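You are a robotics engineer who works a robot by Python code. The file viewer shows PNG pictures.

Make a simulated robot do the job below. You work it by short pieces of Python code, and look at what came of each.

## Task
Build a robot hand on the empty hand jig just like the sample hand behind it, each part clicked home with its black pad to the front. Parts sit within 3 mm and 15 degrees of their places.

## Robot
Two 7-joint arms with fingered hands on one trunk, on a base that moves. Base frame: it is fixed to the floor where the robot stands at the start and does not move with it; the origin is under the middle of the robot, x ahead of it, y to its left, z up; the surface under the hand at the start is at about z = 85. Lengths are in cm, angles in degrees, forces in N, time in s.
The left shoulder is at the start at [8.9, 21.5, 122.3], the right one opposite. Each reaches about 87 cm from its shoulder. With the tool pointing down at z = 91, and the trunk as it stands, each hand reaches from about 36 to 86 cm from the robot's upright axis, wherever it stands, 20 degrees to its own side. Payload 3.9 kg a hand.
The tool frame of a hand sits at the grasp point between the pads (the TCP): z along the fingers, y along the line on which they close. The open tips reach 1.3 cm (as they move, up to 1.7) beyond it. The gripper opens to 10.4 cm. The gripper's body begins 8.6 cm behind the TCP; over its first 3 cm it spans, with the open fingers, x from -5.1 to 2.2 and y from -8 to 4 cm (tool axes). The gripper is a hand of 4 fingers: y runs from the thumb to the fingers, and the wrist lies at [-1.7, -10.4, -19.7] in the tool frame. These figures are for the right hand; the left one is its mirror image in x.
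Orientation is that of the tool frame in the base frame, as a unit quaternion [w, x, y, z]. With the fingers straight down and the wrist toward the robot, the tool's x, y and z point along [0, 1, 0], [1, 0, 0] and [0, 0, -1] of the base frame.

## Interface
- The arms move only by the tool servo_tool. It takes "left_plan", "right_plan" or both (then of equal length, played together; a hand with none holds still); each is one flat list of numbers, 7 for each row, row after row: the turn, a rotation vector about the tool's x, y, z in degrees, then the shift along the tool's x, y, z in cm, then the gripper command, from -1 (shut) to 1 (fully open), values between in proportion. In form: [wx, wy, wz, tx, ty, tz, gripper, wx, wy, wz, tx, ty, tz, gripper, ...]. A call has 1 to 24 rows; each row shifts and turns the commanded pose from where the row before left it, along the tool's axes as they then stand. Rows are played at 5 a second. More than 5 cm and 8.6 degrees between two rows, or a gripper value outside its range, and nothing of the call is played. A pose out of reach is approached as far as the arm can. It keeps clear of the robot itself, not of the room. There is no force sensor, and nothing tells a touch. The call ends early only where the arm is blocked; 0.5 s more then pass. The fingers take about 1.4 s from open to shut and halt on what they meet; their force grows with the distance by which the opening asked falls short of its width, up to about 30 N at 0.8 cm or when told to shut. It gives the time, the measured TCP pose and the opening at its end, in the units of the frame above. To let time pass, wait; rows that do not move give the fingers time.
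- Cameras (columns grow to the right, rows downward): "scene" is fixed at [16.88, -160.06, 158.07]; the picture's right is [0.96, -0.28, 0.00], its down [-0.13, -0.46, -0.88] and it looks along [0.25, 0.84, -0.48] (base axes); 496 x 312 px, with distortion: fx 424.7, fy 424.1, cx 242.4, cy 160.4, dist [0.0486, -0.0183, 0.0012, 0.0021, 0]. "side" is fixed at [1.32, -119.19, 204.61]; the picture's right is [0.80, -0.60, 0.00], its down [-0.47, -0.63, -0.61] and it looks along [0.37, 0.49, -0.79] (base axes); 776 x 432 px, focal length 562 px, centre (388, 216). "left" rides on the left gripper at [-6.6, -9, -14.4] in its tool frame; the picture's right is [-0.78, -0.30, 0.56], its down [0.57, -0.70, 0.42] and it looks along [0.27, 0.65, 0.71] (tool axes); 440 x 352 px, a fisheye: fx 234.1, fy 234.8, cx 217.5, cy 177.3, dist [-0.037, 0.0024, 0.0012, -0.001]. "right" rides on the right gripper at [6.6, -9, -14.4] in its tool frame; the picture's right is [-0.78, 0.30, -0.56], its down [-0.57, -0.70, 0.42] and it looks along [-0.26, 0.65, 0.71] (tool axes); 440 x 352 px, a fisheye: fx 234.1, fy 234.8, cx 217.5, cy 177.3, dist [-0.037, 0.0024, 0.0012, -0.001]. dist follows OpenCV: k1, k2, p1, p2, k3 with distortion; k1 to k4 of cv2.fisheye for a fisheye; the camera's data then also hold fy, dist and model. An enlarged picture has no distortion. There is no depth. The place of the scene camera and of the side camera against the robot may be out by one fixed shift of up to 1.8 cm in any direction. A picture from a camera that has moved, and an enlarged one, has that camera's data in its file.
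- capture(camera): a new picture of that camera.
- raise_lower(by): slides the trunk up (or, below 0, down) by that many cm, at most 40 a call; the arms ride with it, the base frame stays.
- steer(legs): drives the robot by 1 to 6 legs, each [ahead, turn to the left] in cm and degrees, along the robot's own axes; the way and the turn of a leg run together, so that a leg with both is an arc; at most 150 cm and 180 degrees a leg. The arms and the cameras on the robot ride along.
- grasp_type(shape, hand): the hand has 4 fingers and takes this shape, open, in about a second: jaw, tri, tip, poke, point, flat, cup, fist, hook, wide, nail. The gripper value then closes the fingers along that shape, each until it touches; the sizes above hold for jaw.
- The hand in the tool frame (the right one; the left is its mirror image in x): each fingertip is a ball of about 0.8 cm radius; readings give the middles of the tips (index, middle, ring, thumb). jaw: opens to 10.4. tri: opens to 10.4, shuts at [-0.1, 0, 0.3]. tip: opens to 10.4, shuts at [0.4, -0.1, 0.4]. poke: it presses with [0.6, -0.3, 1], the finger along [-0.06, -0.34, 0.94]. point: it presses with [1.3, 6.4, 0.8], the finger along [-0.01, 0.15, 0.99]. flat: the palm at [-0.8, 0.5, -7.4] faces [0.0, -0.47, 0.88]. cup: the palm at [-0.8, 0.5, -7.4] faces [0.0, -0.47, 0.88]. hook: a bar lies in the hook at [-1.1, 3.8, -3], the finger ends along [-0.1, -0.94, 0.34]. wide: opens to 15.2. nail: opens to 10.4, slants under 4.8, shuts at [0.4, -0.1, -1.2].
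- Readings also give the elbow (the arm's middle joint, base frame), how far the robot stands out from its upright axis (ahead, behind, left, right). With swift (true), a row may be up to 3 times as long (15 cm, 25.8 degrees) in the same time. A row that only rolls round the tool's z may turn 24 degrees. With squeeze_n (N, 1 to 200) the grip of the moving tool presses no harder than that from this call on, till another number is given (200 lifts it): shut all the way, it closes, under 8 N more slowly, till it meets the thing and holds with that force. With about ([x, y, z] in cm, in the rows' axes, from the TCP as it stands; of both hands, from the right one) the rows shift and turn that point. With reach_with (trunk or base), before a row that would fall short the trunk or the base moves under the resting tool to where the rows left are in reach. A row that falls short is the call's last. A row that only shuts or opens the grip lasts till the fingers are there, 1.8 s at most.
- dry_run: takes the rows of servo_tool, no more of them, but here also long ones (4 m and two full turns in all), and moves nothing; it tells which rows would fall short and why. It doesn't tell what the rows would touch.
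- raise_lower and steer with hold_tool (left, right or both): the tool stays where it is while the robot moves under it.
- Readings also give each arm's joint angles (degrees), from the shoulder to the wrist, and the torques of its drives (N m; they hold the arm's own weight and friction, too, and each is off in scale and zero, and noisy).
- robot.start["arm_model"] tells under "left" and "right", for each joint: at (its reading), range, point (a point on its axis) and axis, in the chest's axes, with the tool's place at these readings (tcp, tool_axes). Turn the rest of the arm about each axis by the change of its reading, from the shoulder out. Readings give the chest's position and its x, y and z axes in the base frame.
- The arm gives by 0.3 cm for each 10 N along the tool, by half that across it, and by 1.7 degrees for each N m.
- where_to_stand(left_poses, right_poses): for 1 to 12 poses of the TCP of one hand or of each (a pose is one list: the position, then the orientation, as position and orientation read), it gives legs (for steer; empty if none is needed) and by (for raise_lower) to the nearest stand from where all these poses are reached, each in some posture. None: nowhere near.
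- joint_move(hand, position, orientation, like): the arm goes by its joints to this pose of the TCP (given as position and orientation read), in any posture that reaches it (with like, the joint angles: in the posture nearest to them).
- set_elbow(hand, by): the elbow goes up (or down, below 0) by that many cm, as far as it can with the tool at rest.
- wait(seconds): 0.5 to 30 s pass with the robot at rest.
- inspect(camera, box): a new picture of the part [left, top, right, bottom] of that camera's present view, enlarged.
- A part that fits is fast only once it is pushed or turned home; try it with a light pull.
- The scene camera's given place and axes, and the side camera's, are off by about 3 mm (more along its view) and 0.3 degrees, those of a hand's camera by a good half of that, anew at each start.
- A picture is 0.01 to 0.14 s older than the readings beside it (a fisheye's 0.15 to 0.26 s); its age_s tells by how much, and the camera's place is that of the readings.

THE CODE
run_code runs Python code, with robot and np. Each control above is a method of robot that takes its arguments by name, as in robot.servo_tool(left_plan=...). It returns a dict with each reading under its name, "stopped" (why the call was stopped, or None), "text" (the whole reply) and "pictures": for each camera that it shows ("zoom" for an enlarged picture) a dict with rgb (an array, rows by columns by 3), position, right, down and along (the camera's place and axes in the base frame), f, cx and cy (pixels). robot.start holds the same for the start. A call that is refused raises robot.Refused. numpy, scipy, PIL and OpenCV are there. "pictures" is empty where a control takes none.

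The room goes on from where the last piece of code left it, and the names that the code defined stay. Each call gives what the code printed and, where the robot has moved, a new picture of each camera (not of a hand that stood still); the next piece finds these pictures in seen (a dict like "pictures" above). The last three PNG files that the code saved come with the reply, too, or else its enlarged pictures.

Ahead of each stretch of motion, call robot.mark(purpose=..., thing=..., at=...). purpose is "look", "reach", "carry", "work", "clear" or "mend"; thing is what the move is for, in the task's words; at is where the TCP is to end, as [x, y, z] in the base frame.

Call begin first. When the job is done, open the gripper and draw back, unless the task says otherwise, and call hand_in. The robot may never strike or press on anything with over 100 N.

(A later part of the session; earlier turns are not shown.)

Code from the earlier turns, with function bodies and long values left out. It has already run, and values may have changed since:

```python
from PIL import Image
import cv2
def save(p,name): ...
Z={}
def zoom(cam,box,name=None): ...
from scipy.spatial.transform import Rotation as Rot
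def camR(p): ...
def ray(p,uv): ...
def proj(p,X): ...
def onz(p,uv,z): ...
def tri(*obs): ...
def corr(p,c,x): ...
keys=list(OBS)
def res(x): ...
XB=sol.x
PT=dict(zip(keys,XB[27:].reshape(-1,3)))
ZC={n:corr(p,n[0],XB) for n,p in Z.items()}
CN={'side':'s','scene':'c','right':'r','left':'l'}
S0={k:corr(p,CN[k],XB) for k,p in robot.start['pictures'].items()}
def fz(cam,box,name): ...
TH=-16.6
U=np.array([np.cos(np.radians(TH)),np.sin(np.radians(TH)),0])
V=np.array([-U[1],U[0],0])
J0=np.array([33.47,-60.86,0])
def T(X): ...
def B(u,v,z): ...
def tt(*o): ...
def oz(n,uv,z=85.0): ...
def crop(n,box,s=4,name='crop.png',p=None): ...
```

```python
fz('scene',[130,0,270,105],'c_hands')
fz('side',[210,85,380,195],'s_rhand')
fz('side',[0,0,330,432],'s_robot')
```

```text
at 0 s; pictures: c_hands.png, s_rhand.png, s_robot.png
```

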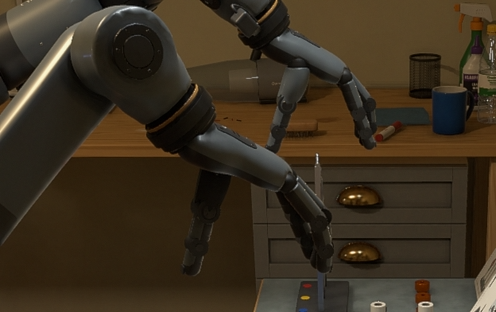

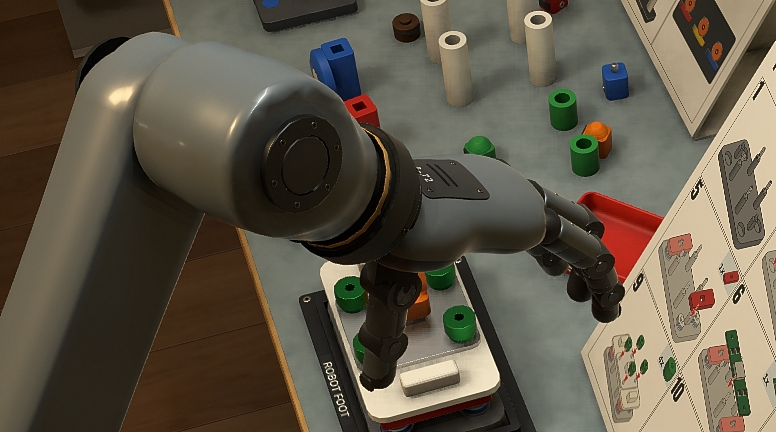

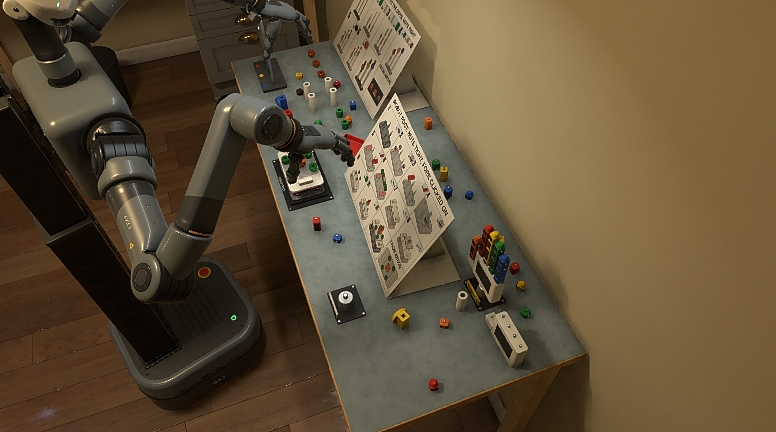

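```python
from scipy.optimize import minimize
from PIL import ImageDraw
ZT=84.95
DIM=dict(a=1.0,rc=0.35,pw=0.65,pt=0.15,pr=0.27,ph=0.5)
def rsq(a,rc,n=5):
    o=[]
    for k,(sx,sy) in enumerate([(1,1),(-1,1),(-1,-1),(1,-1)]):
        for t in np.linspace(0,90,n)+90*k:
            o.append([sx*(a-rc)+rc*np.cos(np.radians(t)),sy*(a-rc)+rc*np.sin(np.radians(t))])
    return np.array(o)
circ=np.c_[np.cos(np.linspace(0,2*np.pi,16,endpoint=False)),np.sin(np.linspace(0,2*np.pi,16,endpoint=False))]
def prism(P,z0,z1): return np.r_[np.c_[P,np.full(len(P),z0)],np.c_[P,np.full(len(P),z1)]]
def shapes(L,tip,D=None):
    D=D or DIM; a=D['a']
    # local frame: x = pad normal, z up, origin bottom centre
    S={}
    S['body']=np.r_[prism(rsq(a,D['rc']),0.08,L-0.08),prism(rsq(a-0.08,D['rc']-0.08),0,L)]
    S['pad']=prism(np.array([[a,D['pw']],[a,-D['pw']],[a+D['pt'],D['pw']],[a+D['pt'],-D['pw']]]),0.3,L-0.25)
    if tip: S['dome']=np.r_[prism(circ*0.85,L,L+0.15),prism(circ*0.7,L,L+0.45),prism(circ*0.38,L,L+0.72)]
    else: S['pin']=np.r_[prism(circ*D['pr'],L,L+D['ph']-0.08),prism(circ*(D['pr']-0.07),L,L+D['ph'])]
    for s in(1,-1): S['riv%d'%s]=np.c_[circ[:,0]*0.25,np.full(16,s*(a+0.04)),0.45+circ[:,1]*0.25]
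    return S
def yawR(yaw): return Rot.from_euler('z',yaw+TH,degrees=True).as_matrix()
def paint(p,pos,R,L,tip,box,D=None,ss=3):
    S=shapes(L,tip,D); x0,y0,x1,y1=box
    im=np.zeros(((y1-y0)*ss,(x1-x0)*ss),np.uint8)
    v=R.T@(np.array(p['position'])-pos)
    def f(k,c):
        uv=(proj(p,S[k]@R.T+pos)-[x0,y0]+0.5)*ss-0.5
        h=cv2.convexHull(np.round(uv*16).astype(np.int32)); cv2.fillConvexPoly(im,h,c,8,4)
    if v[0]<=1: f('pad',2)
    f('body',1)
    if v[0]>1: f('pad',2)
    if v[1]>1: f('riv1',3)
    if v[1]<-1: f('riv-1',3)
    if tip: f('dome',1)
    else: f('pin',3)
    dn=lambda m: cv2.resize(m.astype(np.float32),(x1-x0,y1-y0),interpolation=cv2.INTER_AREA)
    return dn(im==1),dn(im==2)
HUE=dict(r=0,o=22,y=44,g=115,b=215)
def masks(p,box,c):
    x0,y0,x1,y1=box
    im=np.asarray(Image.fromarray(np.asarray(p['rgb']).astype(np.uint8)).crop(box)).astype(np.float32)/255
    h=cv2.cvtColor(im,cv2.COLOR_RGB2HSV); ch=im.max(2)-im.min(2)
    dh=np.abs((h[...,0]-HUE[c]+180)%360-180)
    s0=dict(r=.55,o=.6,y=.62,g=.45,b=.35)[c]
    body=np.clip((h[...,1]-s0)/0.2+0.5,0,1)*np.clip((dict(r=20,o=16,y=16,g=45,b=35)[c]-dh)/6,0,1)*np.clip((ch-0.03)/0.04,0,1)
    bg=np.median(h[...,2])
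    dark=np.clip((0.55*bg-h[...,2])/(0.15*bg)+0.5,0,1)*(1-body)
    return body,dark
def pbox(p,pos,L,m=2.0):
    uv=proj(p,prism(circ*m,-0.3,L+1.0)+pos); return tuple(int(x) for x in np.r_[np.floor(uv.min(0)),np.ceil(uv.max(0))])
def fitpart(nm,views,u,v,L,yaws=range(0,360,15),freeL=False,D=None):
    tip=nm[1]=='t'; pos=B(u,v,ZT)
    dat=[]
    for p in views:
        box=pbox(p,pos,L); dat.append((p,box,)+masks(p,box,nm[0]))
    def cost(x):
        c=0
        for p,box,mb,md in dat:
            b,d=paint(p,B(x[0],x[1],ZT),yawR(x[2]*20),x[3] if freeL else L,tip,box,D)
            c+=((b-mb)**2).sum()+0.5*((d-md)**2).sum()
        return c
    cs=sorted((cost([u,v,y/20,L]),y) for y in yaws)
    best=None
    for c,y in cs[:3]:
        x0=np.array([u,v,y/20]+([L] if freeL else []))
        r=minimize(cost,x0,method='Nelder-Mead',options=dict(initial_simplex=np.r_[[x0],x0+np.eye(len(x0))*0.2],xatol=0.005,fatol=0.5))
        if best is None or r.fun<best.fun: best=r
    x=best.x; return dict(u=x[0],v=x[1],yaw=(x[2]*20+180)%360-180,L=x[3] if freeL else L,c=best.fun)
def overlay(p,pos,R,L,tip,size=190,m=2.2):
    box=pbox(p,pos,L,m); w=max(box[2]-box[0],box[3]-box[1]); cx=(box[0]+box[2]-w)//2; cy=(box[1]+box[3]-w)//2
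    im=Image.fromarray(np.asarray(p['rgb']).astype(np.uint8)).crop((cx,cy,cx+w,cy+w)).resize((size,size),Image.BICUBIC)
    im=(255*(np.asarray(im)/255.)**0.7).astype(np.uint8).copy(); s=size/w
    for k,P in shapes(L,tip).items():
        uv=(proj(p,P@R.T+pos)-[cx,cy]+0.5)*s-0.5
        cv2.polylines(im,[cv2.convexHull(np.round(uv*16).astype(np.int32))],True,(255,0,255) if k=='pad' else (0,255,255),1,cv2.LINE_AA,4)
    return im
def sheet(ims,name,n=6):
    while len(ims)%n: ims=ims+[np.zeros_like(ims[0])]
    Image.fromarray(np.vstack([np.hstack(ims[i:i+n]) for i in range(0,len(ims),n)])).save(name)
print(oz('s_back1',(479,283),87.0),oz('s_rb',(404,288),87.2),oz('s_near',(319,353),87.2),oz('l_far1',(236,335),87.2),oz('l_far1',(236,103),87.2))
PV={'rl':(['s_mid','r_mid','c_mid'],-0.11,24.39,3.75),'bk':(['s_mid','r_mid','c_mid'],3.71,18.76,1.6),'ok':(['s_near','c_near','r_near'],19.67,-13.15,1.6),
'gk':(['s_palm','c_palm'],38.77,-17.28,1.6),'rm':(['s_rb','c_rb'],42.11,-5.52,2.5),'ol':(['s_back','c_back1','l_back1'],42.23,49.43,3.5)}
PARTS={}
for a in (0.95,1.0,1.05):
    D=dict(DIM,a=a)
    print(a,[round(fitpart(k,[ZC[n] for n in PV[k][0]],*PV[k][1:],freeL=True,D=D)['c']) for k in('rl','bk','ok')])
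ims=[]
for k,(vs,u,v,L) in PV.items():
    f=PARTS[k]=fitpart(k,[ZC[n] for n in vs],u,v,L,freeL=True); print(k,{a:round(b,2) for a,b in f.items()})
    ims+=[overlay(ZC[n],B(f['u'],f['v'],ZT),yawR(f['yaw']),f['L'],k[1]=='t') for n in vs]
sheet(ims,'fit.png')
```

```text
[41.94 20.03 87.  ] [ 41.22 -10.58  87.2 ] [ 11.56 -25.9   87.2 ] [11.03 62.01 87.2 ] [20.34 59.98 87.2 ]
0.95 [2696, 911, 804]
1.0 [2941, 1085, 787]
1.05 [3462, 1500, 937]
rl {'u': np.float64(-0.1), 'v': np.float64(24.4), 'yaw': np.float64(-105.11), 'L': np.float64(3.52), 'c': np.float64(2941.32)}
bk {'u': np.float64(3.71), 'v': np.float64(18.8), 'yaw': np.float64(140.52), 'L': np.float64(1.43), 'c': np.float64(1084.82)}
ok {'u': np.float64(19.67), 'v': np.float64(-13.16), 'yaw': np.float64(-30.41), 'L': np.float64(1.41), 'c': np.float64(787.21)}
gk {'u': np.float64(38.72), 'v': np.float64(-17.27), 'yaw': np.float64(14.89), 'L': np.float64(1.42), 'c': np.float64(933.5)}
rm {'u': np.float64(42.06), 'v': np.float64(-5.64), 'yaw': np.float64(-0.01), 'L': np.float64(2.39), 'c': np.float64(1219.25)}
ol {'u': np.float64(42.26), 'v': np.float64(49.44), 'yaw': np.float64(89.62), 'L': np.float64(3.46), 'c': np.float64(642.44)}
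at 0 s; pictures: fit.png
```

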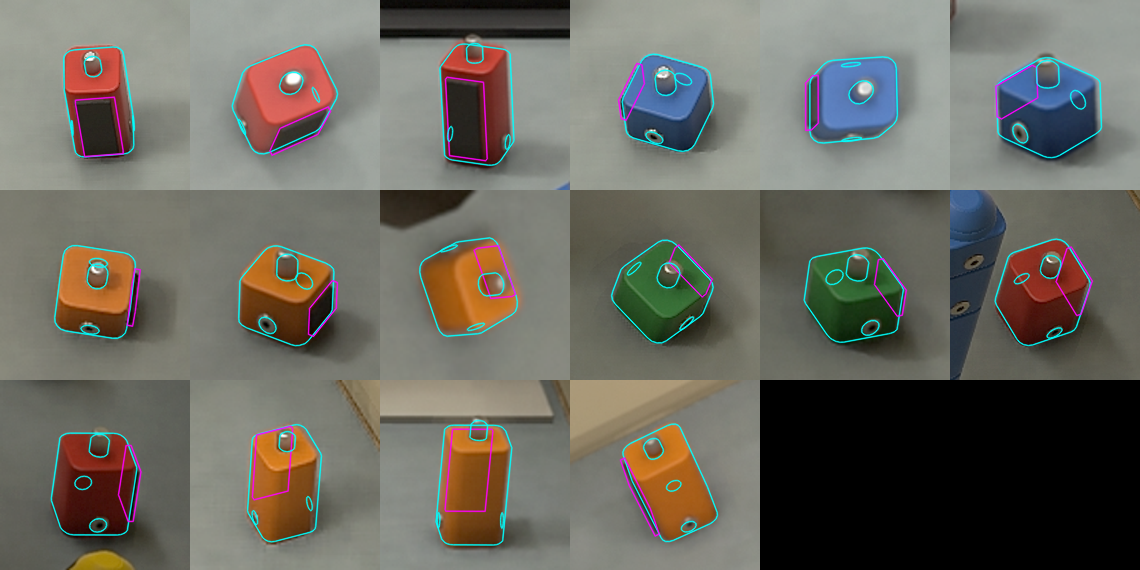

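```python
DIM.update(a=0.96,ph=0.58)
print(oz('c_rb',(160,114)),oz('c_rb',(160,42),88.8))
PV.update({'yt':(['s_rb','c_rb'],41.22,-10.58,1.8),'rt':(['s_near','c_near','r_near'],11.56,-25.9,1.8),'gt':(['l_far1','r_far1','c_far'],11.03,62.01,1.8),
'ot':(['l_far1','s_far2'],20.34,59.98,1.8),'bt':(['s_back1','c_sample_top'],41.94,20.03,1.5),'bm':(['s_far1','l_far1','r_far1'],23.57,66.05,2.1),
'rk':(['s_far1','c_far'],22.1,78.15,1.5),'yk':(['s_far1','r_a'],11.59,86.57,1.5),'gm':(['s_back1','c_back1'],37.79,33.42,2.5),
'yl':(['s_back1'],37.97,28.68,4.0),'bl':(['s_back1'],36.6,22.5,3.2),'ym':(['c_rb'],42.29,2.8,2.8)})
ims=[]
for k,(vs,u,v,L) in PV.items():
    if k in PARTS: continue
    f=PARTS[k]=fitpart(k,[ZC[n] for n in vs],u,v,L,freeL=True); print(k,{a:round(float(b),2) for a,b in f.items()})
    ims+=[overlay(ZC[n],B(f['u'],f['v'],ZT),yawR(f['yaw']),f['L'],k[1]=='t') for n in vs]
sheet(ims,'fit.png',7)
```

```text
[37.94  3.15 85.  ] [37.69  3.8  88.8 ]
yt {'u': 41.2, 'v': -10.63, 'yaw': 138.22, 'L': 1.63, 'c': 1866.34}
rt {'u': 11.5, 'v': -25.9, 'yaw': 81.04, 'L': 1.58, 'c': 792.8}
gt {'u': 11.09, 'v': 62.03, 'yaw': -167.7, 'L': 1.47, 'c': 548.92}
ot {'u': 19.99, 'v': 60.05, 'yaw': -134.25, 'L': 1.99, 'c': 1719.69}
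bt {'u': 41.93, 'v': 20.06, 'yaw': 40.4, 'L': 1.38, 'c': 1518.06}
bm {'u': 23.56, 'v': 66.08, 'yaw': 79.88, 'L': 2.14, 'c': 565.75}
rk {'u': 22.02, 'v': 78.16, 'yaw': -157.36, 'L': 1.47, 'c': 359.65}
yk {'u': 11.55, 'v': 86.48, 'yaw': 73.88, 'L': 1.61, 'c': 199.96}
gm {'u': 37.77, 'v': 33.39, 'yaw': -11.5, 'L': 2.47, 'c': 1346.08}
yl {'u': 37.85, 'v': 28.46, 'yaw': -27.2, 'L': 4.24, 'c': 800.4}
bl {'u': 36.56, 'v': 22.49, 'yaw': -157.24, 'L': 3.04, 'c': 754.71}
ym {'u': 42.23, 'v': 2.72, 'yaw': 151.28, 'L': 2.83, 'c': 355.2}
at 0 s; pictures: fit.png
```

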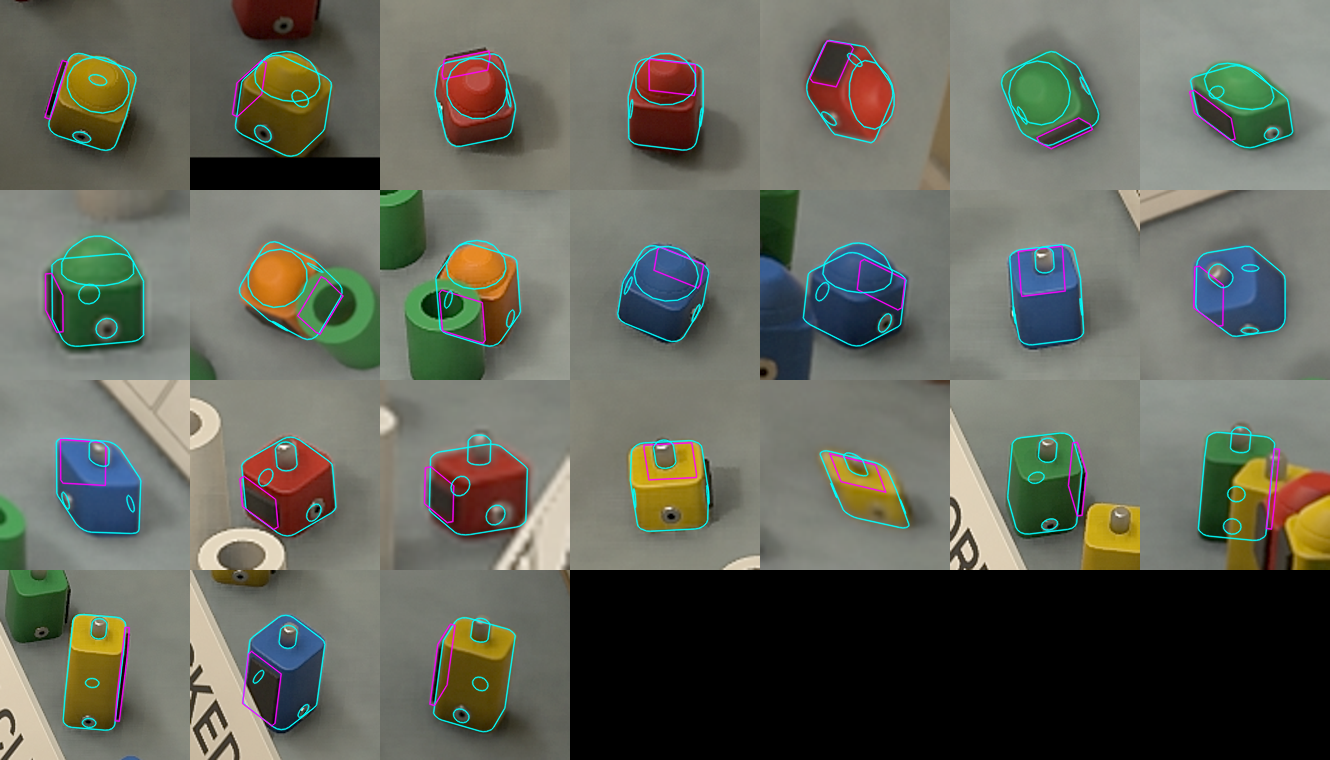

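```python
PARTS['yk']=fitpart('yk',[ZC['s_far1']],11.59,86.57,1.55,yaws=[-30,-15,0]); print(PARTS['yk'])
PARTS['ot']=fitpart('ot',[ZC['l_far1']],20.3,60.0,1.7,yaws=[-145,-135,-125]); print(PARTS['ot'])
Z['jawL_r']=robot.inspect(camera='right',box=[0,0,74,74])['pictures']['zoom']
robot.mark(purpose='reach',thing='finger segments',at=[54.1,-8.8,119.6])
r=robot.grasp_type(shape='tip',hand='left'); print(r['text'])
fz('scene',[183,0,266,56],'c_ltip')
fz('side',[215,0,344,72],'s_ltip')
p=robot.capture(camera='left')['pictures']['left']; Image.fromarray(p['rgb']).resize((880,704),Image.BICUBIC).save('l.png')
```

```text
{'u': np.float64(11.55199290330676), 'v': np.float64(86.50215917023391), 'yaw': np.float64(-13.591172722526522), 'L': 1.55, 'c': np.float64(165.1705780029297)}
{'u': np.float64(20.171147752461913), 'v': np.float64(60.15580079578534), 'yaw': np.float64(-129.48846628084226), 'L': 1.7, 'c': np.float64(848.943359375)}
t: 0.9
left_position: [54.08, -8.82, 119.6]
left_orientation: [0.0, 0.708, 0.707, 0.0]
left_gripper_width: 9.82
left_shape: tip
left_fingertips: [[-1.11, 5.73, 0.32], [1.05, -0.29, -4.15], [2.93, -0.8, -4.86], [-0.02, -6.01, 0.08]]
left_joint angles: [109.2, 37.5, -69.4, 82.4, -102.5, 89.1, -111.8]
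left_joint torques: [15.69, 5.2, 7.96, -3.05, 0.01, -0.41, 0.15]
left_elbow: [35.12, 25.64, 134.64]
right_position: [38.0, -47.41, 118.6]
right_orientation: [0.0, 0.707, 0.707, 0.0]
right_gripper_width: 10.34
right_shape: jaw
right_fingertips: [[1.15, 5.99, 0.29], [-1.1, 6.04, 0.37], [-3.45, 5.92, -0.09], [-0.06, -6.01, 0.18]]
right_joint angles: [-24.8, 72.8, 64.5, 127.4, 90.1, -95.2, 17.5]
right_joint torques: [3.78, 10.39, 7.41, -0.21, -0.75, 0.58, 0.11]
right_elbow: [1.43, -50.43, 114.78]
trunk travel left (down, up): [-65.0, 29.0]
robot x, y, heading: [0.1, -0.19, -0.0]
stands out: [60.7, 23.5, 32.0, 56.6]
chest position: [-0.04, 0.01, 119.76]
chest axes: [[1.0, 0.0, -0.0001], [0.0, 1.0, 0.0002], [0.0001, -0.0002, 1.0]]
at 1 s; pictures: scene, left, side, c_ltip.png, s_ltip.png, l.png
```

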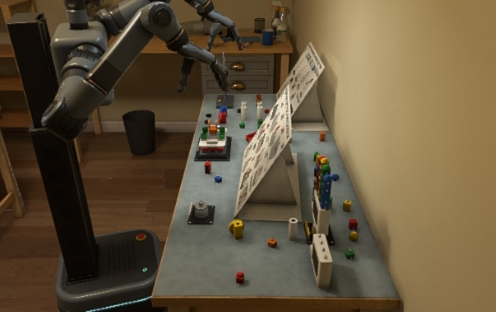

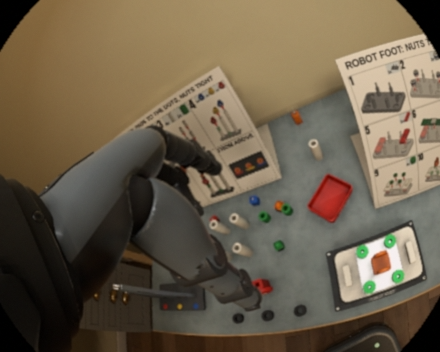

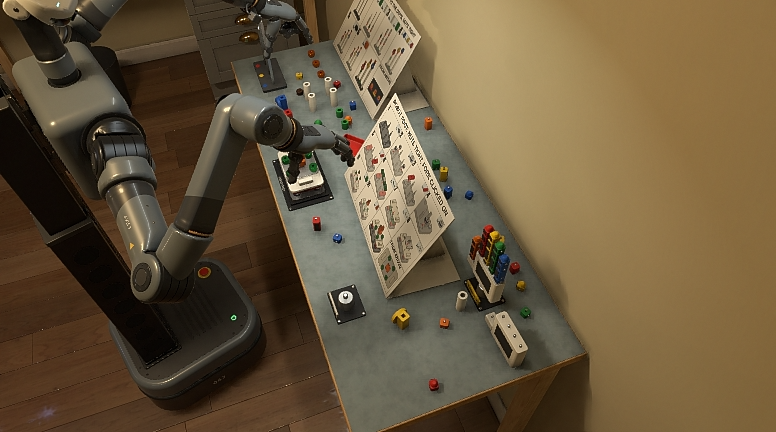

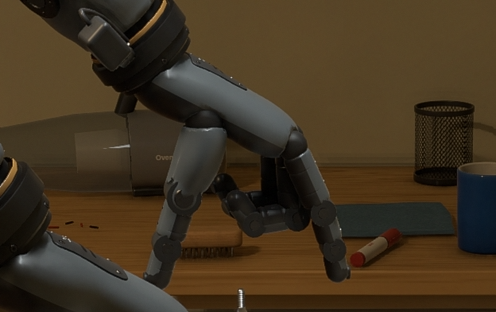

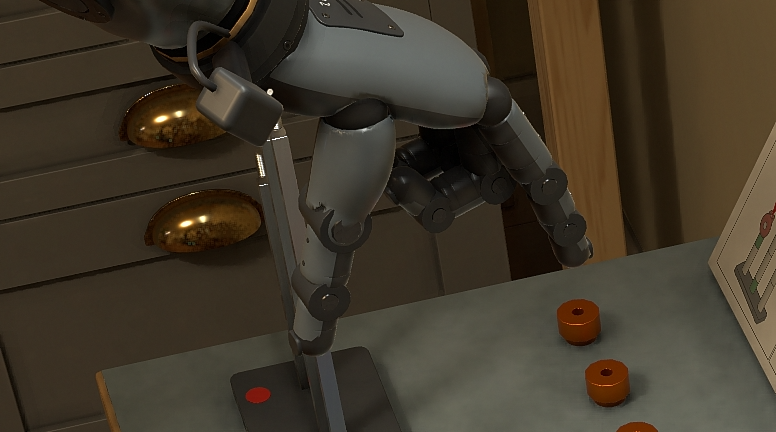

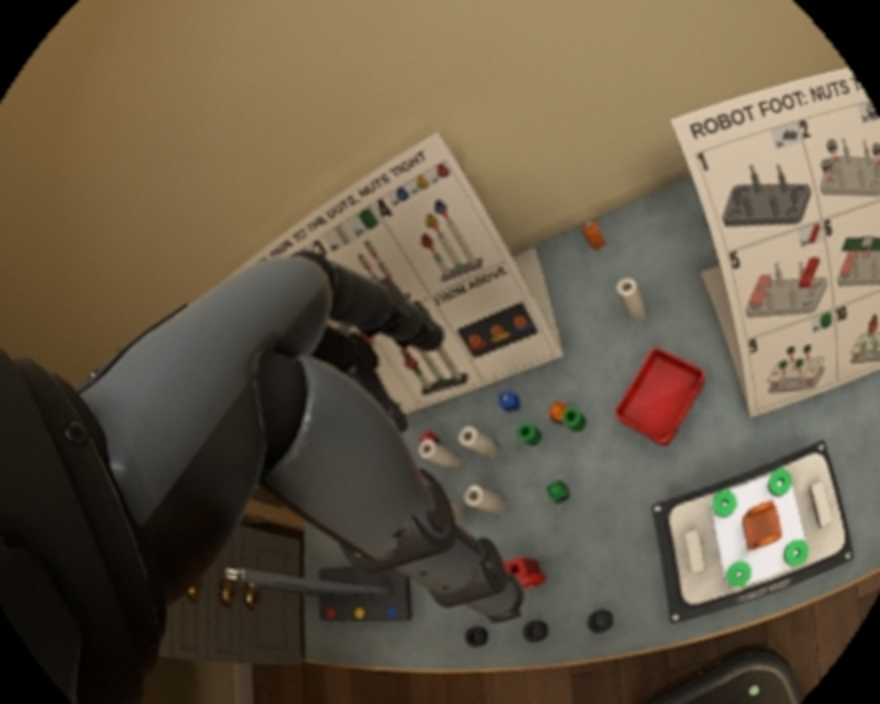

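```python
def q2R(q): return Rot.from_quat([q[1],q[2],q[3],q[0]]).as_matrix()
def R2q(R): q=Rot.from_matrix(R).as_quat(); return [float(q[3]),float(q[0]),float(q[1]),float(q[2])]
ST=r
def pose(h,r=None):
    r=r or ST; return np.array(r[h+'_position'],float),q2R(r[h+'_orientation'])
p0,R0=pose('left')
def tl(a,b): 
    X,e=tri((ZC['c_ltip'],a),(ZC['s_ltip'],b)); return R0.T@(X-p0),e
for nm,a,b in [('idx mcp',(294,144),(495,100)),('idx pip',(324,213),(549,186)),('idx dip',(335,248),(569,229)),('idx tip',(338,270),(574,250)),
 ('th base',(204,122),(358,112)),('th mcp',(184,199),(343,229)),('th ip',(166,246),(329,302)),('th tip',(156,279),(313,340)),('mid pip',(299,216),(497,186)),('mid dip',(252,224),(438,216)),('cam',(106,45),(240,105))]:
    print(nm,tl(a,b))
print(proj(ZC['c_ltip'],np.array(r['left_fingertips'])@R0.T+p0),proj(ZC['s_ltip'],np.array(r['left_fingertips'])@R0.T+p0))
def mark_pts(p,X,name,s=1,col=(0,255,255)):
    im=cv2.resize((255*(np.asarray(p['rgb'])/255.)**0.7).astype(np.uint8),None,fx=s,fy=s,interpolation=cv2.INTER_CUBIC)
    for uv in proj(p,X): cv2.circle(im,tuple(int(round((c+.5)*s-.5)) for c in uv),2,col,-1)
    Image.fromarray(im).save(name)
G=np.array([[0,y,z] for y in range(-10,9,2) for z in range(-14,1,2)])
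mark_pts(ZC['c_ltip'],G@R0.T+p0,'g.png',2)
print('base',[onz(S0['side'],uv,18) for uv in[(262,335),(165,400),(118,368),(215,262)]])
print('base',[onz(S0['scene'],uv,18) for uv in[(57,298),(163,240),(60,250)]])
```

```text
idx mcp (array([-1.57,  2.82, -7.64]), array([0.08, 0.08]))
idx pip (array([-1.97,  4.57, -3.28]), array([0., 0.]))
idx dip (array([-2.  ,  5.25, -0.99]), array([0.03, 0.03]))
idx tip (array([-1.34,  5.67,  0.59]), array([0.01, 0.01]))
th base (array([-1.29, -2.95, -9.24]), array([0.02, 0.02]))
th mcp (array([-1.23, -4.43, -4.57]), array([0.02, 0.02]))
th ip (array([-1.37, -5.71, -1.75]), array([0.01, 0.01]))
th tip (array([-0.09, -6.19,  0.62]), array([0.01, 0.01]))
mid pip (array([ 0.21,  3.4 , -2.66]), array([0.09, 0.09]))
mid dip (array([ 0.12,  0.35, -2.43]), array([0.05, 0.05]))
cam (array([ -6.7 ,  -9.89, -14.97]), array([0.03, 0.03]))
[[338.2  264.87]
 [239.12 194.13]
 [224.4  177.44]
 [158.51 270.09]] [[571.68 241.23]
 [405.9  174.77]
 [369.03 142.54]
 [313.62 326.55]]
base [array([ 19.99, -19.66,  18.  ]), array([-17.58, -20.92,  18.  ]), array([-26.02,  -0.46,  18.  ]), array([20.66, 19.22, 18.  ])]
base [array([-22.76, -10.41,  18.  ]), array([25.22, 15.33, 18.  ]), array([-24.29,  22.22,  18.  ])]
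at 1 s; pictures: g.png
```

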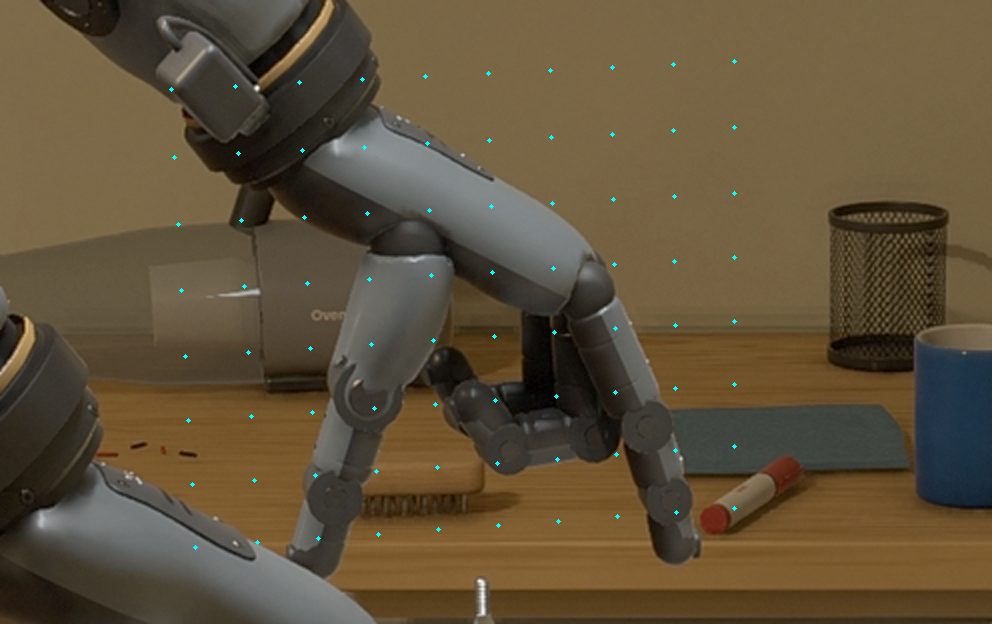

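```python
print('tube near sample',tt(('s_sample',(263,353)),('c_sample_bot',(51,181))))
print('tube near ol',T(onz(ZC['l_back1'],(225,297),90.77)))
print('yellow punch',tt(('s_jig',(592,288)),('c_jig',(435,213))))
for uv in[(222,175),(349,145)]: print('wt',oz('s_far1',uv,90.77))
print('brown',oz('s_far1',(179,210),86.6),'orange nuts',oz('s_far1',(307,104),86.7),oz('s_far1',(277,42),86.7))
print('blue punch',tt(('s_far1',(73,254)),('c_far',(184,92))),'red punch',tt(('s_far1',(109,343)),('c_far',(180,118))))
print('post top',tt(('s_board2',(123,64)),('c_hands',(317,155))))
print('post base',oz('s_board2',(168,255),86),oz('s_board2',(154,222),86),oz('s_board2',(143,195),86))
print('foot fork',tt(('c_far',(122,146)),('r_far1',(88,350))))
print('foot plate',[oz('left',uv,85.3) for uv in[(327,253),(412,221),(426,280),(336,311)]])
print('tray',[oz('left',uv,86.5) for uv in[(329,174),(353,186),(333,222),(308,207)]])
fz('scene',[225,140,320,230],'c_brace')
fz('side',[380,225,480,305],'s_brace')
fz('left',[90,260,220,330],'l_posts')
```

```text
tube near sample (array([ 25.17, -10.3 ,  90.85]), array([0.01, 0.01]))
tube near ol [29.4  47.83 90.77]
yellow punch (array([10.71, -9.84, 89.33]), array([0.02, 0.02]))
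wt [11.68 75.37 90.77]
wt [18.59 75.39 90.77]
brown [ 9.67 78.56 86.6 ] orange nuts [18.6  84.68 86.7 ] [18.57 90.59 86.7 ]
blue punch (array([ 3.19, 74.1 , 89.07]), array([0.06, 0.06])) red punch (array([ 3.18, 66.56, 89.22]), array([0.02, 0.02]))
post top (array([  2.37,  84.1 , 110.22]), array([0.4, 0.4]))
post base [ 2.8  85.88 86.  ] [ 2.67 91.86 86.  ] [ 2.61 96.9  86.  ]
foot fork (array([-0.66, 43.14, 96.15]), array([0.04, 0.04]))
foot plate [array([ 6.71, 52.05, 85.3 ]), array([ 6.58, 32.44, 85.3 ]), array([-5.98, 32.62, 85.3 ]), array([-5.71, 52.15, 85.3 ])]
tray [array([23.19, 46.96, 86.5 ]), array([18.35, 42.71, 86.5 ]), array([12.39, 49.23, 86.5 ]), array([17.47, 53.7 , 86.5 ])]
at 1 s; pictures: c_brace.png, s_brace.png, l_posts.png
```

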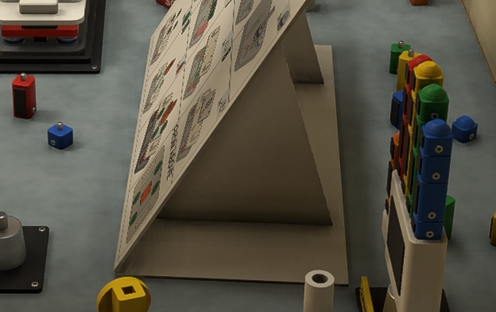

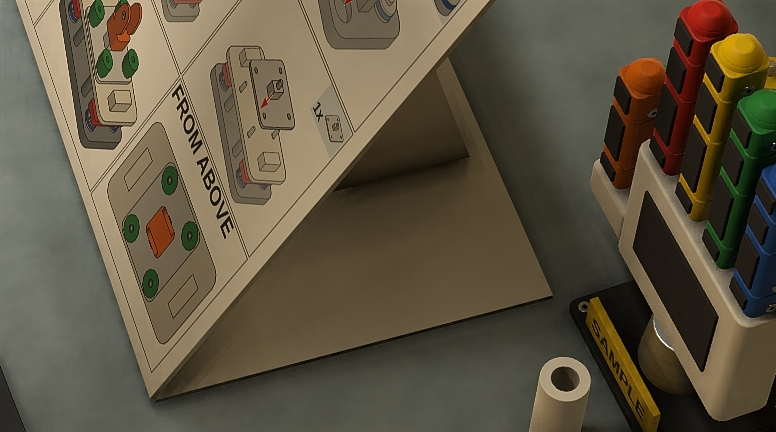

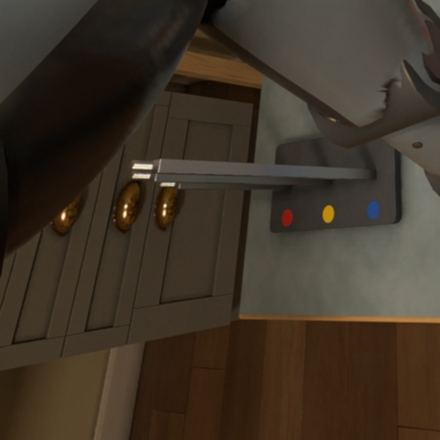

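```python
AM=robot.start['arm_model']
KIN={}
for h in('left','right'):
    m=AM[h]; ax=np.array(m['axis']); ax/=np.linalg.norm(ax,axis=1)[:,None]
    Rt=Rot.from_matrix(np.array(m['tool_axes']).T).as_matrix()
    KIN[h]=dict(at=np.array(m['at']),rng=np.array(m['range']),pt=np.array(m['point']),ax=ax,tcp=np.array(m['tcp']),R=Rt)
def rod(a,t):
    c,s=np.cos(t),np.sin(t); K=np.array([[0,-a[2],a[1]],[a[2],0,-a[0]],[-a[1],a[0],0]]); return np.eye(3)+s*K+(1-c)*K@K
def fk(h,q):
    k=KIN[h]; R=np.eye(3); t=np.zeros(3); Fs=[]; P=np.zeros((7,3)); A=np.zeros((7,3))
    for i in range(7):
        P[i]=R@k['pt'][i]+t; A[i]=R@k['ax'][i]
        Ri=rod(k['ax'][i],np.radians(q[i]-k['at'][i])); t=t+R@(k['pt'][i]-Ri@k['pt'][i]); R=R@Ri; Fs.append((R,t))
    return R@k['tcp']+t,R@k['R'],P,A,Fs
def ik(h,p,R,q0,iters=60,qref=None):
    k=KIN[h]; q=np.array(q0,float); lo=k['rng'][:,0]+3; hi=k['rng'][:,1]-3
    for it in range(iters):
        pc,Rc,P,A,_=fk(h,q); e=np.r_[p-pc,20*Rot.from_matrix(R@Rc.T).as_rotvec()]
        if np.linalg.norm(e)<0.02: return q,True
        J=np.r_[np.cross(A,pc-P).T,20*A.T]; n=np.linalg.norm(e)
        if n>12: e=e*12/n
        w=np.ones(7)
        for _ in range(2):
            Jw=J*w; dq=w*(Jw.T@np.linalg.solve(Jw@Jw.T+1.0*np.eye(6),e))
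            bad=((q<=lo+1e-6)&(dq<0))|((q>=hi-1e-6)&(dq>0))
            if not bad.any(): break
            w[bad]=0
        q=np.clip(q+np.degrees(dq),lo,hi)
    return q,False
def caps(a,b,r0,r1=None,step=None):
    r1=r0 if r1 is None else r1; a=np.array(a,float); b=np.array(b,float)
    n=max(2,int(np.linalg.norm(b-a)/(step or 0.7*min(r0,r1)))+1); t=np.linspace(0,1,n)[:,None]
    return np.c_[a+(b-a)*t,r0+(r1-r0)*t]
def handsph(h,w=4.0,shape='tip'):
    y=w/2+0.8; S=[]
    if shape=='tip':
        xi=-0.45-0.065*w
        S+=[caps((-1,2.8,-7.6),(-1,3.7+0.1*w,-3.2),1.0,0.95),caps((-1,3.7+0.1*w,-3.2),(xi-.1,y+1.0-0.14*w,-0.9),.95,.85),caps((xi-.1,y+1.0-0.14*w,-0.9),(xi,y,0.4),.85,.8)]
        S+=[caps((1.2,2.8,-7.6),(1.1,3.4,-2.7),1,.9),caps((1.1,3.4,-2.7),(1.05,.35,-2.43),.9,.8),caps((1.05,.35,-2.43),(1.05,-.3,-4.15),.8)]
        S+=[caps((3.5,2.6,-7.8),(3.2,3.0,-3.2),1,.9),caps((3.2,3.0,-3.2),(3,.1,-3.1),.9,.8),caps((3,.1,-3.1),(2.93,-.8,-4.86),.8)]
    else:
        for x0,x1,zz in((-1,-0.8,0),(1.2,1.1,0),(3.5,3.2,-0.3)):
            S+=[caps((x0,2.8,-7.6),(x0,3.7+0.1*w,-3.2),1.0,0.95),caps((x0,3.7+0.1*w,-3.2),(x1,y+1.0-0.14*w,-0.9+zz),.95,.85),caps((x1,y+1.0-0.14*w,-0.9+zz),(x1,y,0.4+zz),.85,.8)]
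    ym=-3.4-0.1*w; yi=-y-0.9+0.12*w
    S+=[caps((-.3,-2.95,-8.6),(-.2,ym,-4.6),1.45,1.2),caps((-.2,ym,-4.6),(-.2,yi,-1.6),1.1,.9),caps((-.2,yi,-1.6),(-.2,-y,0.25),.85,.8)]
    for x in(-.6,1.7,3.6): S.append(caps((x,-5,-12),(x,2.0,-8.1),1.8,1.4))
    S+=[caps((1.7,-6.6,-14.6),(1.7,-10.4,-19.7),3.9,4.2),caps((-6.6,-9.2,-14.6),(-6.6,-10.2,-15.6),1.7),caps((-6,-10.8,-16.5),(-2,-9,-16.5),1.0)]
    S=np.vstack(S)
    if h=='right': S=S*[-1,1,1,1]
    return S
ARM={}
for h in KIN:
    k=KIN[h]; P,A=k['pt'],k['ax']
    t=(P[5]-P[4])@A[4]; W5=P[4]+A[4]*t; s6=np.sign((P[5]-W5)@A[5]); E3=P[2]+A[2]*((P[3]-P[2])@A[2]); E5=P[4]+A[4]*((P[3]-P[4])@A[4])
    ARM[h]=[(0,caps(P[0],P[1],6.5)),(2,caps(P[1],E3,5.2,4.6)),(2,caps(P[3]-A[3]*2,P[3]+A[3]*2,5.0)),(3,caps(P[3],P[4],4.6,4.4)),(4,caps(P[4],W5,4.3,3.9)),(5,caps(W5,P[5]+s6*A[5]*0.8,4.2))]
    print(h,np.linalg.norm(P[5]-W5),t)
def armsph(h,q):
    p,R,P,A,Fs=fk(h,q); return p,R,[np.c_[S[:,:3]@Fs[i][0].T+Fs[i][1],S[:,3]] for i,S in ARM[h]]
def chest(r=None):
    r=r or ST; return np.array(r['chest position'],float),Rot.from_matrix(np.array(r['chest axes']).T).as_matrix()
def draw_sph(p,S,im,col=(0,255,255),s=1):
    d=np.linalg.norm(S[:,:3]-p['position'],axis=1)
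    for uv,rr in zip(proj(p,S[:,:3]),p['f']*S[:,3]/d): cv2.circle(im,tuple(int(c*s) for c in uv),int(rr*s),col,1)
cp,cR=chest()
for cam in('side','scene'):
    p=corr(robot.capture(camera=cam)['pictures'][cam],CN[cam],XB); s=2
    im=cv2.resize((255*(p['rgb']/255.)**0.6).astype(np.uint8),None,fx=s,fy=s,interpolation=cv2.INTER_CUBIC)
    for h in KIN:
        pt,Rt,SS=armsph(h,ST[h+'_joint angles']); S=np.vstack(SS); H=handsph(h,10,'tip' if h=='left' else 'jaw'); H[:,:3]=H[:,:3]@Rt.T+pt
        S=np.r_[S,H[::2]]; S[:,:3]=S[:,:3]@cR.T+cp; draw_sph(p,S,im,s=s)
    for c,hw in(((2,0,118),(11,12,13)),((-15,0,90),(6,7,70)),((0,0,12),(23.5,23.5,8))):
        C=np.array([[i,j,k] for i in(-1,1) for j in(-1,1) for k in(-1,1)]); uv=proj(p,C*hw+c)*s
        for a in range(8):
            for b in range(a):
                if np.abs(C[a]-C[b]).sum()==2: cv2.line(im,tuple(uv[a].astype(int)),tuple(uv[b].astype(int)),(255,0,255),1)
    Image.fromarray(im[:,:800] if cam=='side' else im[:,:600]).save(cam+'_ov.png')
```

```text
left 6.15419332022342 -23.1771094957356
right 6.160159634918279 23.179571464380516
at 1 s; pictures: side_ov.png, scene_ov.png
```

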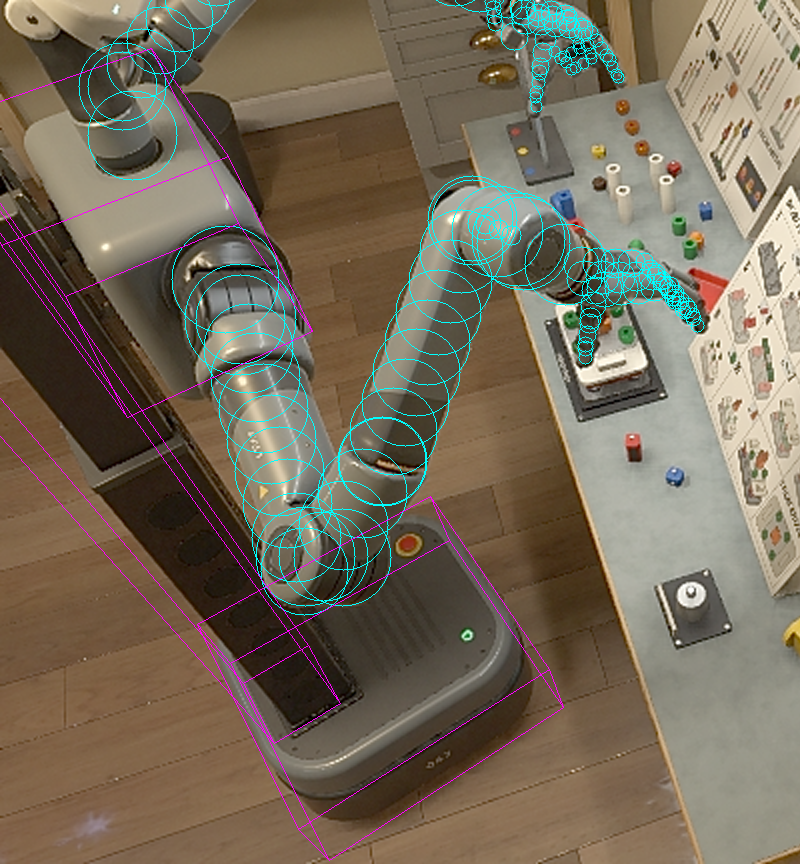

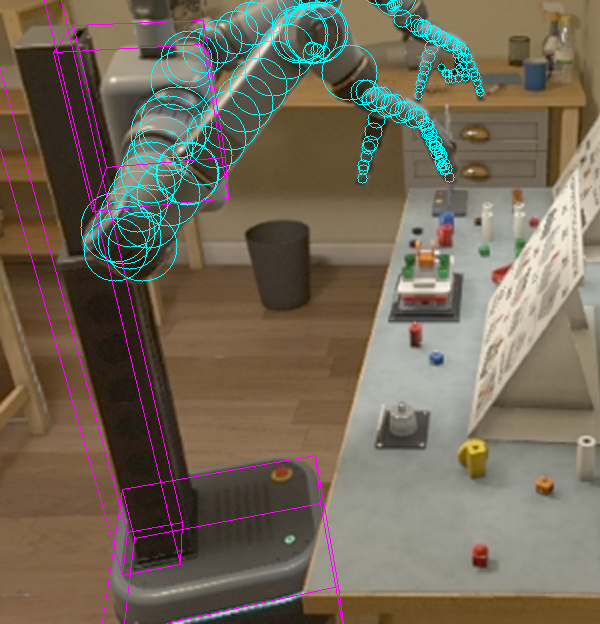

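```python
RT=np.c_[U,V,[0,0,1.]]   # table axes in base
def toT(X): return (X-J0)@RT
def sdbox(P,c,hw,R=None):
    d=P-c
    if R is not None: d=d@R
    q=np.abs(d)-hw; return np.linalg.norm(np.maximum(q,0),axis=1)+np.minimum(q.max(1),0)
def sdcyl(P,u,v,r,z1):
    a=np.hypot(P[:,0]-u,P[:,1]-v)-r; b=P[:,2]-z1
    return np.hypot(np.maximum(a,0),np.maximum(b,0))+np.minimum(np.maximum(a,b),0)
Rz=lambda d: Rot.from_euler('z',d,degrees=True).as_matrix()
def board(b0,b1,t0):
    b0,b1,t0=map(np.array,(b0,b1,t0)); e1=(b1-b0); w=np.linalg.norm(e1); e1=e1/w; e2=t0-b0; e2-=e1*(e2@e1); l=np.linalg.norm(e2); e2/=l
    return (b0+e1*w/2+e2*l/2,np.array([w/2+.2,l/2+.3,0.5]),np.c_[e1,e2,np.cross(e1,e2)])
def brace(P,b0,ang,w):
    Q=(P-b0)@Rz(ang)  # x back, y along
    return np.max([ (Q[:,2]*0.48-Q[:,0]*0.877), ((Q[:,0]-18.5)*0.92+Q[:,2]*0.39), 7.5-Q[:,1], Q[:,1]-(w-7.5)],axis=0)
BOX={'board1':board((9.76,-2.1,85.),(12.27,39.9,85.),(24.33,-3.1,111.6)),'board2':board((27.6,58.6,85.),(27.5,100.6,85.),(42.3,58.4,111.5)),
 'sample':(np.array([32.4,-8.5,96.2]),np.array([1.5,5.3,11.4]),None),'sthumb':(np.array([32.4,-1.7,92]),np.array([1.3,1.5,6.6]),None),'sjig':(np.array([32.4,-8.5,85]),np.array([3.8,4.8,0.6]),None),
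 'foot':(np.array([0.4,42.3,88.]),np.array([6.4,10,5.]),None),'fork':(np.array([0.4,42.5,90]),np.array([2.5,2.5,6.5]),None),'tray':(np.array([17.9,48.2,85]),np.array([4.6,4.6,2.]),Rz(45)),
 'posts':(np.array([2.7,91.3,97]),np.array([0.6,6.5,14]),None),'pbase':(np.array([2,91.5,85]),np.array([4.5,10,1.3]),None),
 'base1':(np.array([20.5,18.3,85]),np.array([9.6,21,0.3]),Rz(-3.5)),'base2':(np.array([37,79.5,85]),np.array([9.6,21,0.3]),None),
 'palm0':(np.array([30.5,-21.6,89]),np.array([1.5,7,4.5]),None),'jig':(np.array([0,0,85]),np.array([3.8,4.8,3.6]),None)}
CYL={'t1':(25.17,-10.3,1.1,90.9),'t2':(29.4,47.8,1.1,90.9),'w1':(11.56,69.8,1.1,90.9),'w2':(18.6,69.7,1.1,90.9),'w3':(11.7,75.4,1.1,90.9),'w4':(18.6,75.4,1.1,90.9),
 'gA':(18.62,64.18,1.1,87.3),'gB':(18.6,58.62,1.1,87.3),'yp':(10.4,-9.4,2.6,89.6),'bp':(2.6,74.1,2.6,89.6),'rp':(2.6,66.5,2.6,89.6),'br':(9.7,78.6,1.1,86.9),'o1':(18.6,84.7,1.2,86.8),'o2':(18.6,90.6,1.2,86.8),'o3':(18.6,96.5,1.2,86.8)}
LEN=dict(ok=1.6,rk=1.6,yk=1.6,gk=1.6,bk=1.6,ol=3.5,rl=3.7,yl=4.1,gl=3.8,bl=3.3,rm=2.5,ym=2.8,gm=2.6,bm=2.2,ot=1.7,rt=1.7,yt=1.7,gt=1.7,bt=1.45)
PARTS['gl']=dict(u=36.9,v=3.8,yaw=0,L=3.8)
WALL=47.5; DONE=[]
def envd(P,skip=(),detail=False,loose=True):
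    D={'wall':WALL-P[:,0],'table':sdbox(P,np.array([19.5,36,81]),np.array([27.8,67,3.95]))}
    for k,(c,hw,R) in BOX.items():
        if k not in skip: D[k]=sdbox(P,c,hw,R)
    D['brace1']=brace(P,np.array([9.76,-2.1,85]),-3.5,42); D['brace2']=brace(P,np.array([27.6,58.6,85]),0,42)
    if P[:,2].min()<105:
        for k,c in CYL.items():
            if k not in skip: D[k]=sdcyl(P,*c)
        if loose:
            for k,f in PARTS.items():
                if k not in skip and k not in DONE: D[k]=sdcyl(P,f['u'],f['v'],1.25,ZT+LEN[k]+0.7)
    for k in skip: D.pop(k,None)
    return D
def clr(S,skip=()):
    D=envd(S[:,:3],skip); m={k:(d-S[:,3]).min() for k,d in D.items()}; k=min(m,key=m.get); return m[k],k
def toolR(yaw,roll=0,pitch=0):
    # table-frame tool rotation: y at azimuth yaw, z down; roll about tool y, pitch about tool x
    R=Rz(yaw)@np.array([[0,1,0],[1,0,0],[0,0,-1.]]).T
    return R@Rot.from_euler('x',pitch,degrees=True).as_matrix()@Rot.from_euler('y',roll,degrees=True).as_matrix()
PC={'left':np.array([-0.45,0,0.4]),'right':np.array([0.45,0,0.4])}
def pinch_h(k): return 1.05 if LEN[k]<2 else LEN[k]-0.8
HS={(h,w):handsph(h,w) for h in KIN for w in (3.6,)}
def pickpose(k,h,var,roll,pitch=0):
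    f=PARTS[k]; R=toolR(f['yaw']+90*var,roll,pitch); return np.array([f['u'],f['v'],ZT+pinch_h(k)])-R@PC[h],R
def handclr(h,p,R,skip=(),w=3.6):
    H=HS[(h,w)] if (h,w) in HS else handsph(h,w); S=np.c_[H[:,:3]@R.T+p,H[:,3]]
    return clr(S,skip)
for k in PARTS:
    for h in KIN:
        s=''
        for var in range(4):
            o=[(handclr(h,*pickpose(k,h,var,ro),skip=(k,'table','palm0')),ro) for ro in(0,-10,10,-20,20,-30,30)]
            ok_=[x for x in o if x[0][0]>2.0]; b=ok_[0] if ok_ else max(o,key=lambda x:x[0][0])
            s+=' | v%d y%4d r%3d %4.1f %-7s'%(var,(PARTS[k]['yaw']+90*var+180)%360-180,b[1],b[0][0],b[0][1])
        print(k,h[0],s)
```

```text
rl l  | v0 y-105 r  0  3.1 foot    | v1 y -15 r  0  2.9 bk      | v2 y  74 r  0  3.2 foot    | v3 y 164 r  0  2.9 bk     
rl r  | v0 y-105 r  0  3.0 foot    | v1 y -15 r  0  3.3 bk      | v2 y  74 r  0  2.9 foot    | v3 y 164 r  0  2.6 foot   
bk l  | v0 y 140 r-30  1.8 rl      | v1 y-129 r  0  4.3 board1  | v2 y -39 r 30  2.2 rl      | v3 y  50 r 20  2.5 rl     
bk r  | v0 y 140 r-30  1.6 rl      | v1 y-129 r  0  1.6 rl      | v2 y -39 r 20  2.3 rl      | v3 y  50 r  0  3.1 board1 
ok l  | v0 y -30 r 30  1.9 t1      | v1 y  59 r-20  1.6 yp      | v2 y 149 r-20  2.3 yp      | v3 y-120 r  0 -1.9 board1 
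ok r  | v0 y -30 r 10  2.6 yp      | v1 y  59 r-30  1.0 t1      | v2 y 149 r-10  2.0 t1      | v3 y-120 r-20 -2.4 sample 
gk l  | v0 y  14 r 20  3.0 sample  | v1 y 104 r-10  0.8 sample  | v2 y-165 r 30 -3.4 wall    | v3 y -75 r-20 -1.3 wall   
gk r  | v0 y  14 r 20  3.6 wall    | v1 y 104 r-10  1.3 sjig    | v2 y-165 r 30 -2.4 wall    | v3 y -75 r-10 -0.7 sample 
rm l  | v0 y   0 r-30 -2.0 sample  | v1 y  89 r-10 -1.0 sample  | v2 y 179 r-30 -9.2 wall    | v3 y -90 r 10 -0.0 yt     
rm r  | v0 y   0 r-30 -1.1 sthumb  | v1 y  89 r-10 -0.7 sample  | v2 y 179 r-30 -9.2 wall    | v3 y -90 r 10  0.2 yt     
ol l  | v0 y  89 r-20  3.0 wall    | v1 y 179 r-30 -9.3 wall    | v2 y -90 r  0 -1.2 board2  | v3 y   0 r 30  0.3 wall   
ol r  | v0 y  89 r-20  2.1 wall    | v1 y 179 r-30 -9.3 wall    | v2 y -90 r 30 -1.5 board2  | v3 y   0 r 30  0.2 wall   
yt l  | v0 y 138 r-30 -1.2 wall    | v1 y-131 r 30 -0.3 rm      | v2 y -41 r-30 -1.8 wall    | v3 y  48 r 20  0.9 rm     
yt r  | v0 y 138 r-30 -0.2 wall    | v1 y-131 r 30 -1.2 sample  | v2 y -41 r-30  0.2 wall    | v3 y  48 r 10 -0.5 wall   
rt l  | v0 y  81 r  0  9.2 yp      | v1 y 171 r  0  9.6 sample  | v2 y -98 r  0  9.3 yp      | v3 y  -8 r  0  8.8 ok     
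rt r  | v0 y  81 r  0  8.9 yp      | v1 y 171 r  0  9.0 yp      | v2 y -98 r  0  9.1 yp      | v3 y  -8 r  0 11.5 ok     
gt l  | v0 y-167 r  0  2.9 gA      | v1 y -77 r 10  2.3 w1      | v2 y  12 r 10  2.6 w1      | v3 y 102 r 10  1.5 w1     
gt r  | v0 y-167 r-20  2.5 rp      | v1 y -77 r  0  2.1 w1      | v2 y  12 r  0  2.4 gA      | v3 y 102 r  0  2.1 w1     
ot l  | v0 y-129 r 30 -1.5 gB      | v1 y -39 r 30  0.4 gA      | v2 y  50 r 30 -1.5 gB      | v3 y 140 r-10  0.2 gA     
ot r  | v0 y-129 r  0 -1.3 gB      | v1 y -39 r  0  0.6 gA      | v2 y  50 r 30 -1.2 gB      | v3 y 140 r-10  0.7 gA     
bt l  | v0 y  40 r  0  1.2 wall    | v1 y 130 r-30 -0.7 wall    | v2 y-139 r 30 -1.2 wall    | v3 y -49 r 10  0.5 wall   
bt r  | v0 y  40 r-20  1.0 wall    | v1 y 130 r-30 -0.9 bl      | v2 y-139 r 30 -2.2 wall    | v3 y -49 r-10  1.1 wall   
bm l  | v0 y  79 r 30  1.5 board2  | v1 y 169 r-10  0.7 board2  | v2 y-100 r  0  1.6 board2  | v3 y -10 r  0  0.7 board2 
bm r  | v0 y  79 r-10  1.8 board2  | v1 y 169 r-10  0.5 board2  | v2 y-100 r  0  1.1 w2      | v3 y -10 r 10  0.6 board2 
rk l  | v0 y-157 r 30 -0.8 w4      | v1 y -67 r  0  1.7 board2  | v2 y  22 r-30  0.3 w4      | v3 y 112 r 10 -0.3 board2 
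rk r  | v0 y-157 r 30 -0.0 w4      | v1 y -67 r-30  0.7 board2  | v2 y  22 r-30  0.1 w4      | v3 y 112 r  0  2.1 o1     
yk l  | v0 y -13 r 30 -1.6 posts   | v1 y  76 r 10  3.2 br      | v2 y 166 r 20  1.5 pbase   | v3 y-103 r  0  2.7 posts  
yk r  | v0 y -13 r 30 -1.7 posts   | v1 y  76 r  0  2.7 o2      | v2 y 166 r 30  1.5 pbase   | v3 y-103 r  0  2.4 posts  
gm l  | v0 y -11 r-20  2.4 board1  | v1 y  78 r-10  0.2 yl      | v2 y 168 r-30 -2.3 wall    | v3 y-101 r 30 -0.1 yl     
gm r  | v0 y -11 r-30  2.0 board1  | v1 y  78 r-10 -0.2 yl      | v2 y 168 r-30 -3.0 wall    | v3 y-101 r 30  0.1 yl     
yl l  | v0 y -27 r-20  1.6 gm      | v1 y  62 r  0  1.1 gm      | v2 y 152 r-30  0.1 wall    | v3 y-117 r 10  1.0 gm     
yl r  | v0 y -27 r-30  2.1 gm      | v1 y  62 r 20  0.7 gm      | v2 y 152 r-30 -0.1 wall    | v3 y-117 r 20  0.5 gm     
bl l  | v0 y-157 r 30  0.3 wall    | v1 y -67 r  0  1.5 yl      | v2 y  22 r 30  1.7 bt      | v3 y 112 r-20  2.0 brace1 
bl r  | v0 y-157 r 30  0.8 yl      | v1 y -67 r-10  1.5 yl      | v2 y  22 r 20  1.6 bt      | v3 y 112 r-30  2.1 yl     
ym l  | v0 y 151 r-30 -4.1 wall    | v1 y-118 r 30  1.4 gl      | v2 y -28 r 10  0.2 gl      | v3 y  61 r 10  0.3 sample 
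ym r  | v0 y 151 r-30 -4.1 wall    | v1 y-118 r 20 -1.6 wall    | v2 y -28 r  0  0.2 gl      | v3 y  61 r 10 -1.9 wall   
gl l  | v0 y   0 r-30 -0.3 board1  | v1 y  90 r 10 -0.4 sample  | v2 y-180 r  0 -4.0 wall    | v3 y -90 r  0  1.7 sthumb 
gl r  | v0 y   0 r-30 -1.1 board1  | v1 y  90 r 10 -2.2 sample  | v2 y-180 r  0 -4.0 wall    | v3 y -90 r  0  0.1 sthumb
at 1 s; pictures: none, as the robot has not moved
```

```python
def bright(n,g=0.55): Image.fromarray((255*(np.asarray(ZC[n]['rgb'])/255.)**g).astype(np.uint8)).save(n+'.png')
fz('side',[440,335,615,432],'s_skirt'); bright('s_skirt')
fz('right',[240,270,400,352],'r_skirt'); bright('r_skirt')
fz('scene',[340,230,460,312],'c_skirt'); bright('c_skirt')
```

```text
at 1 s; pictures: s_skirt.png, r_skirt.png, c_skirt.png
```

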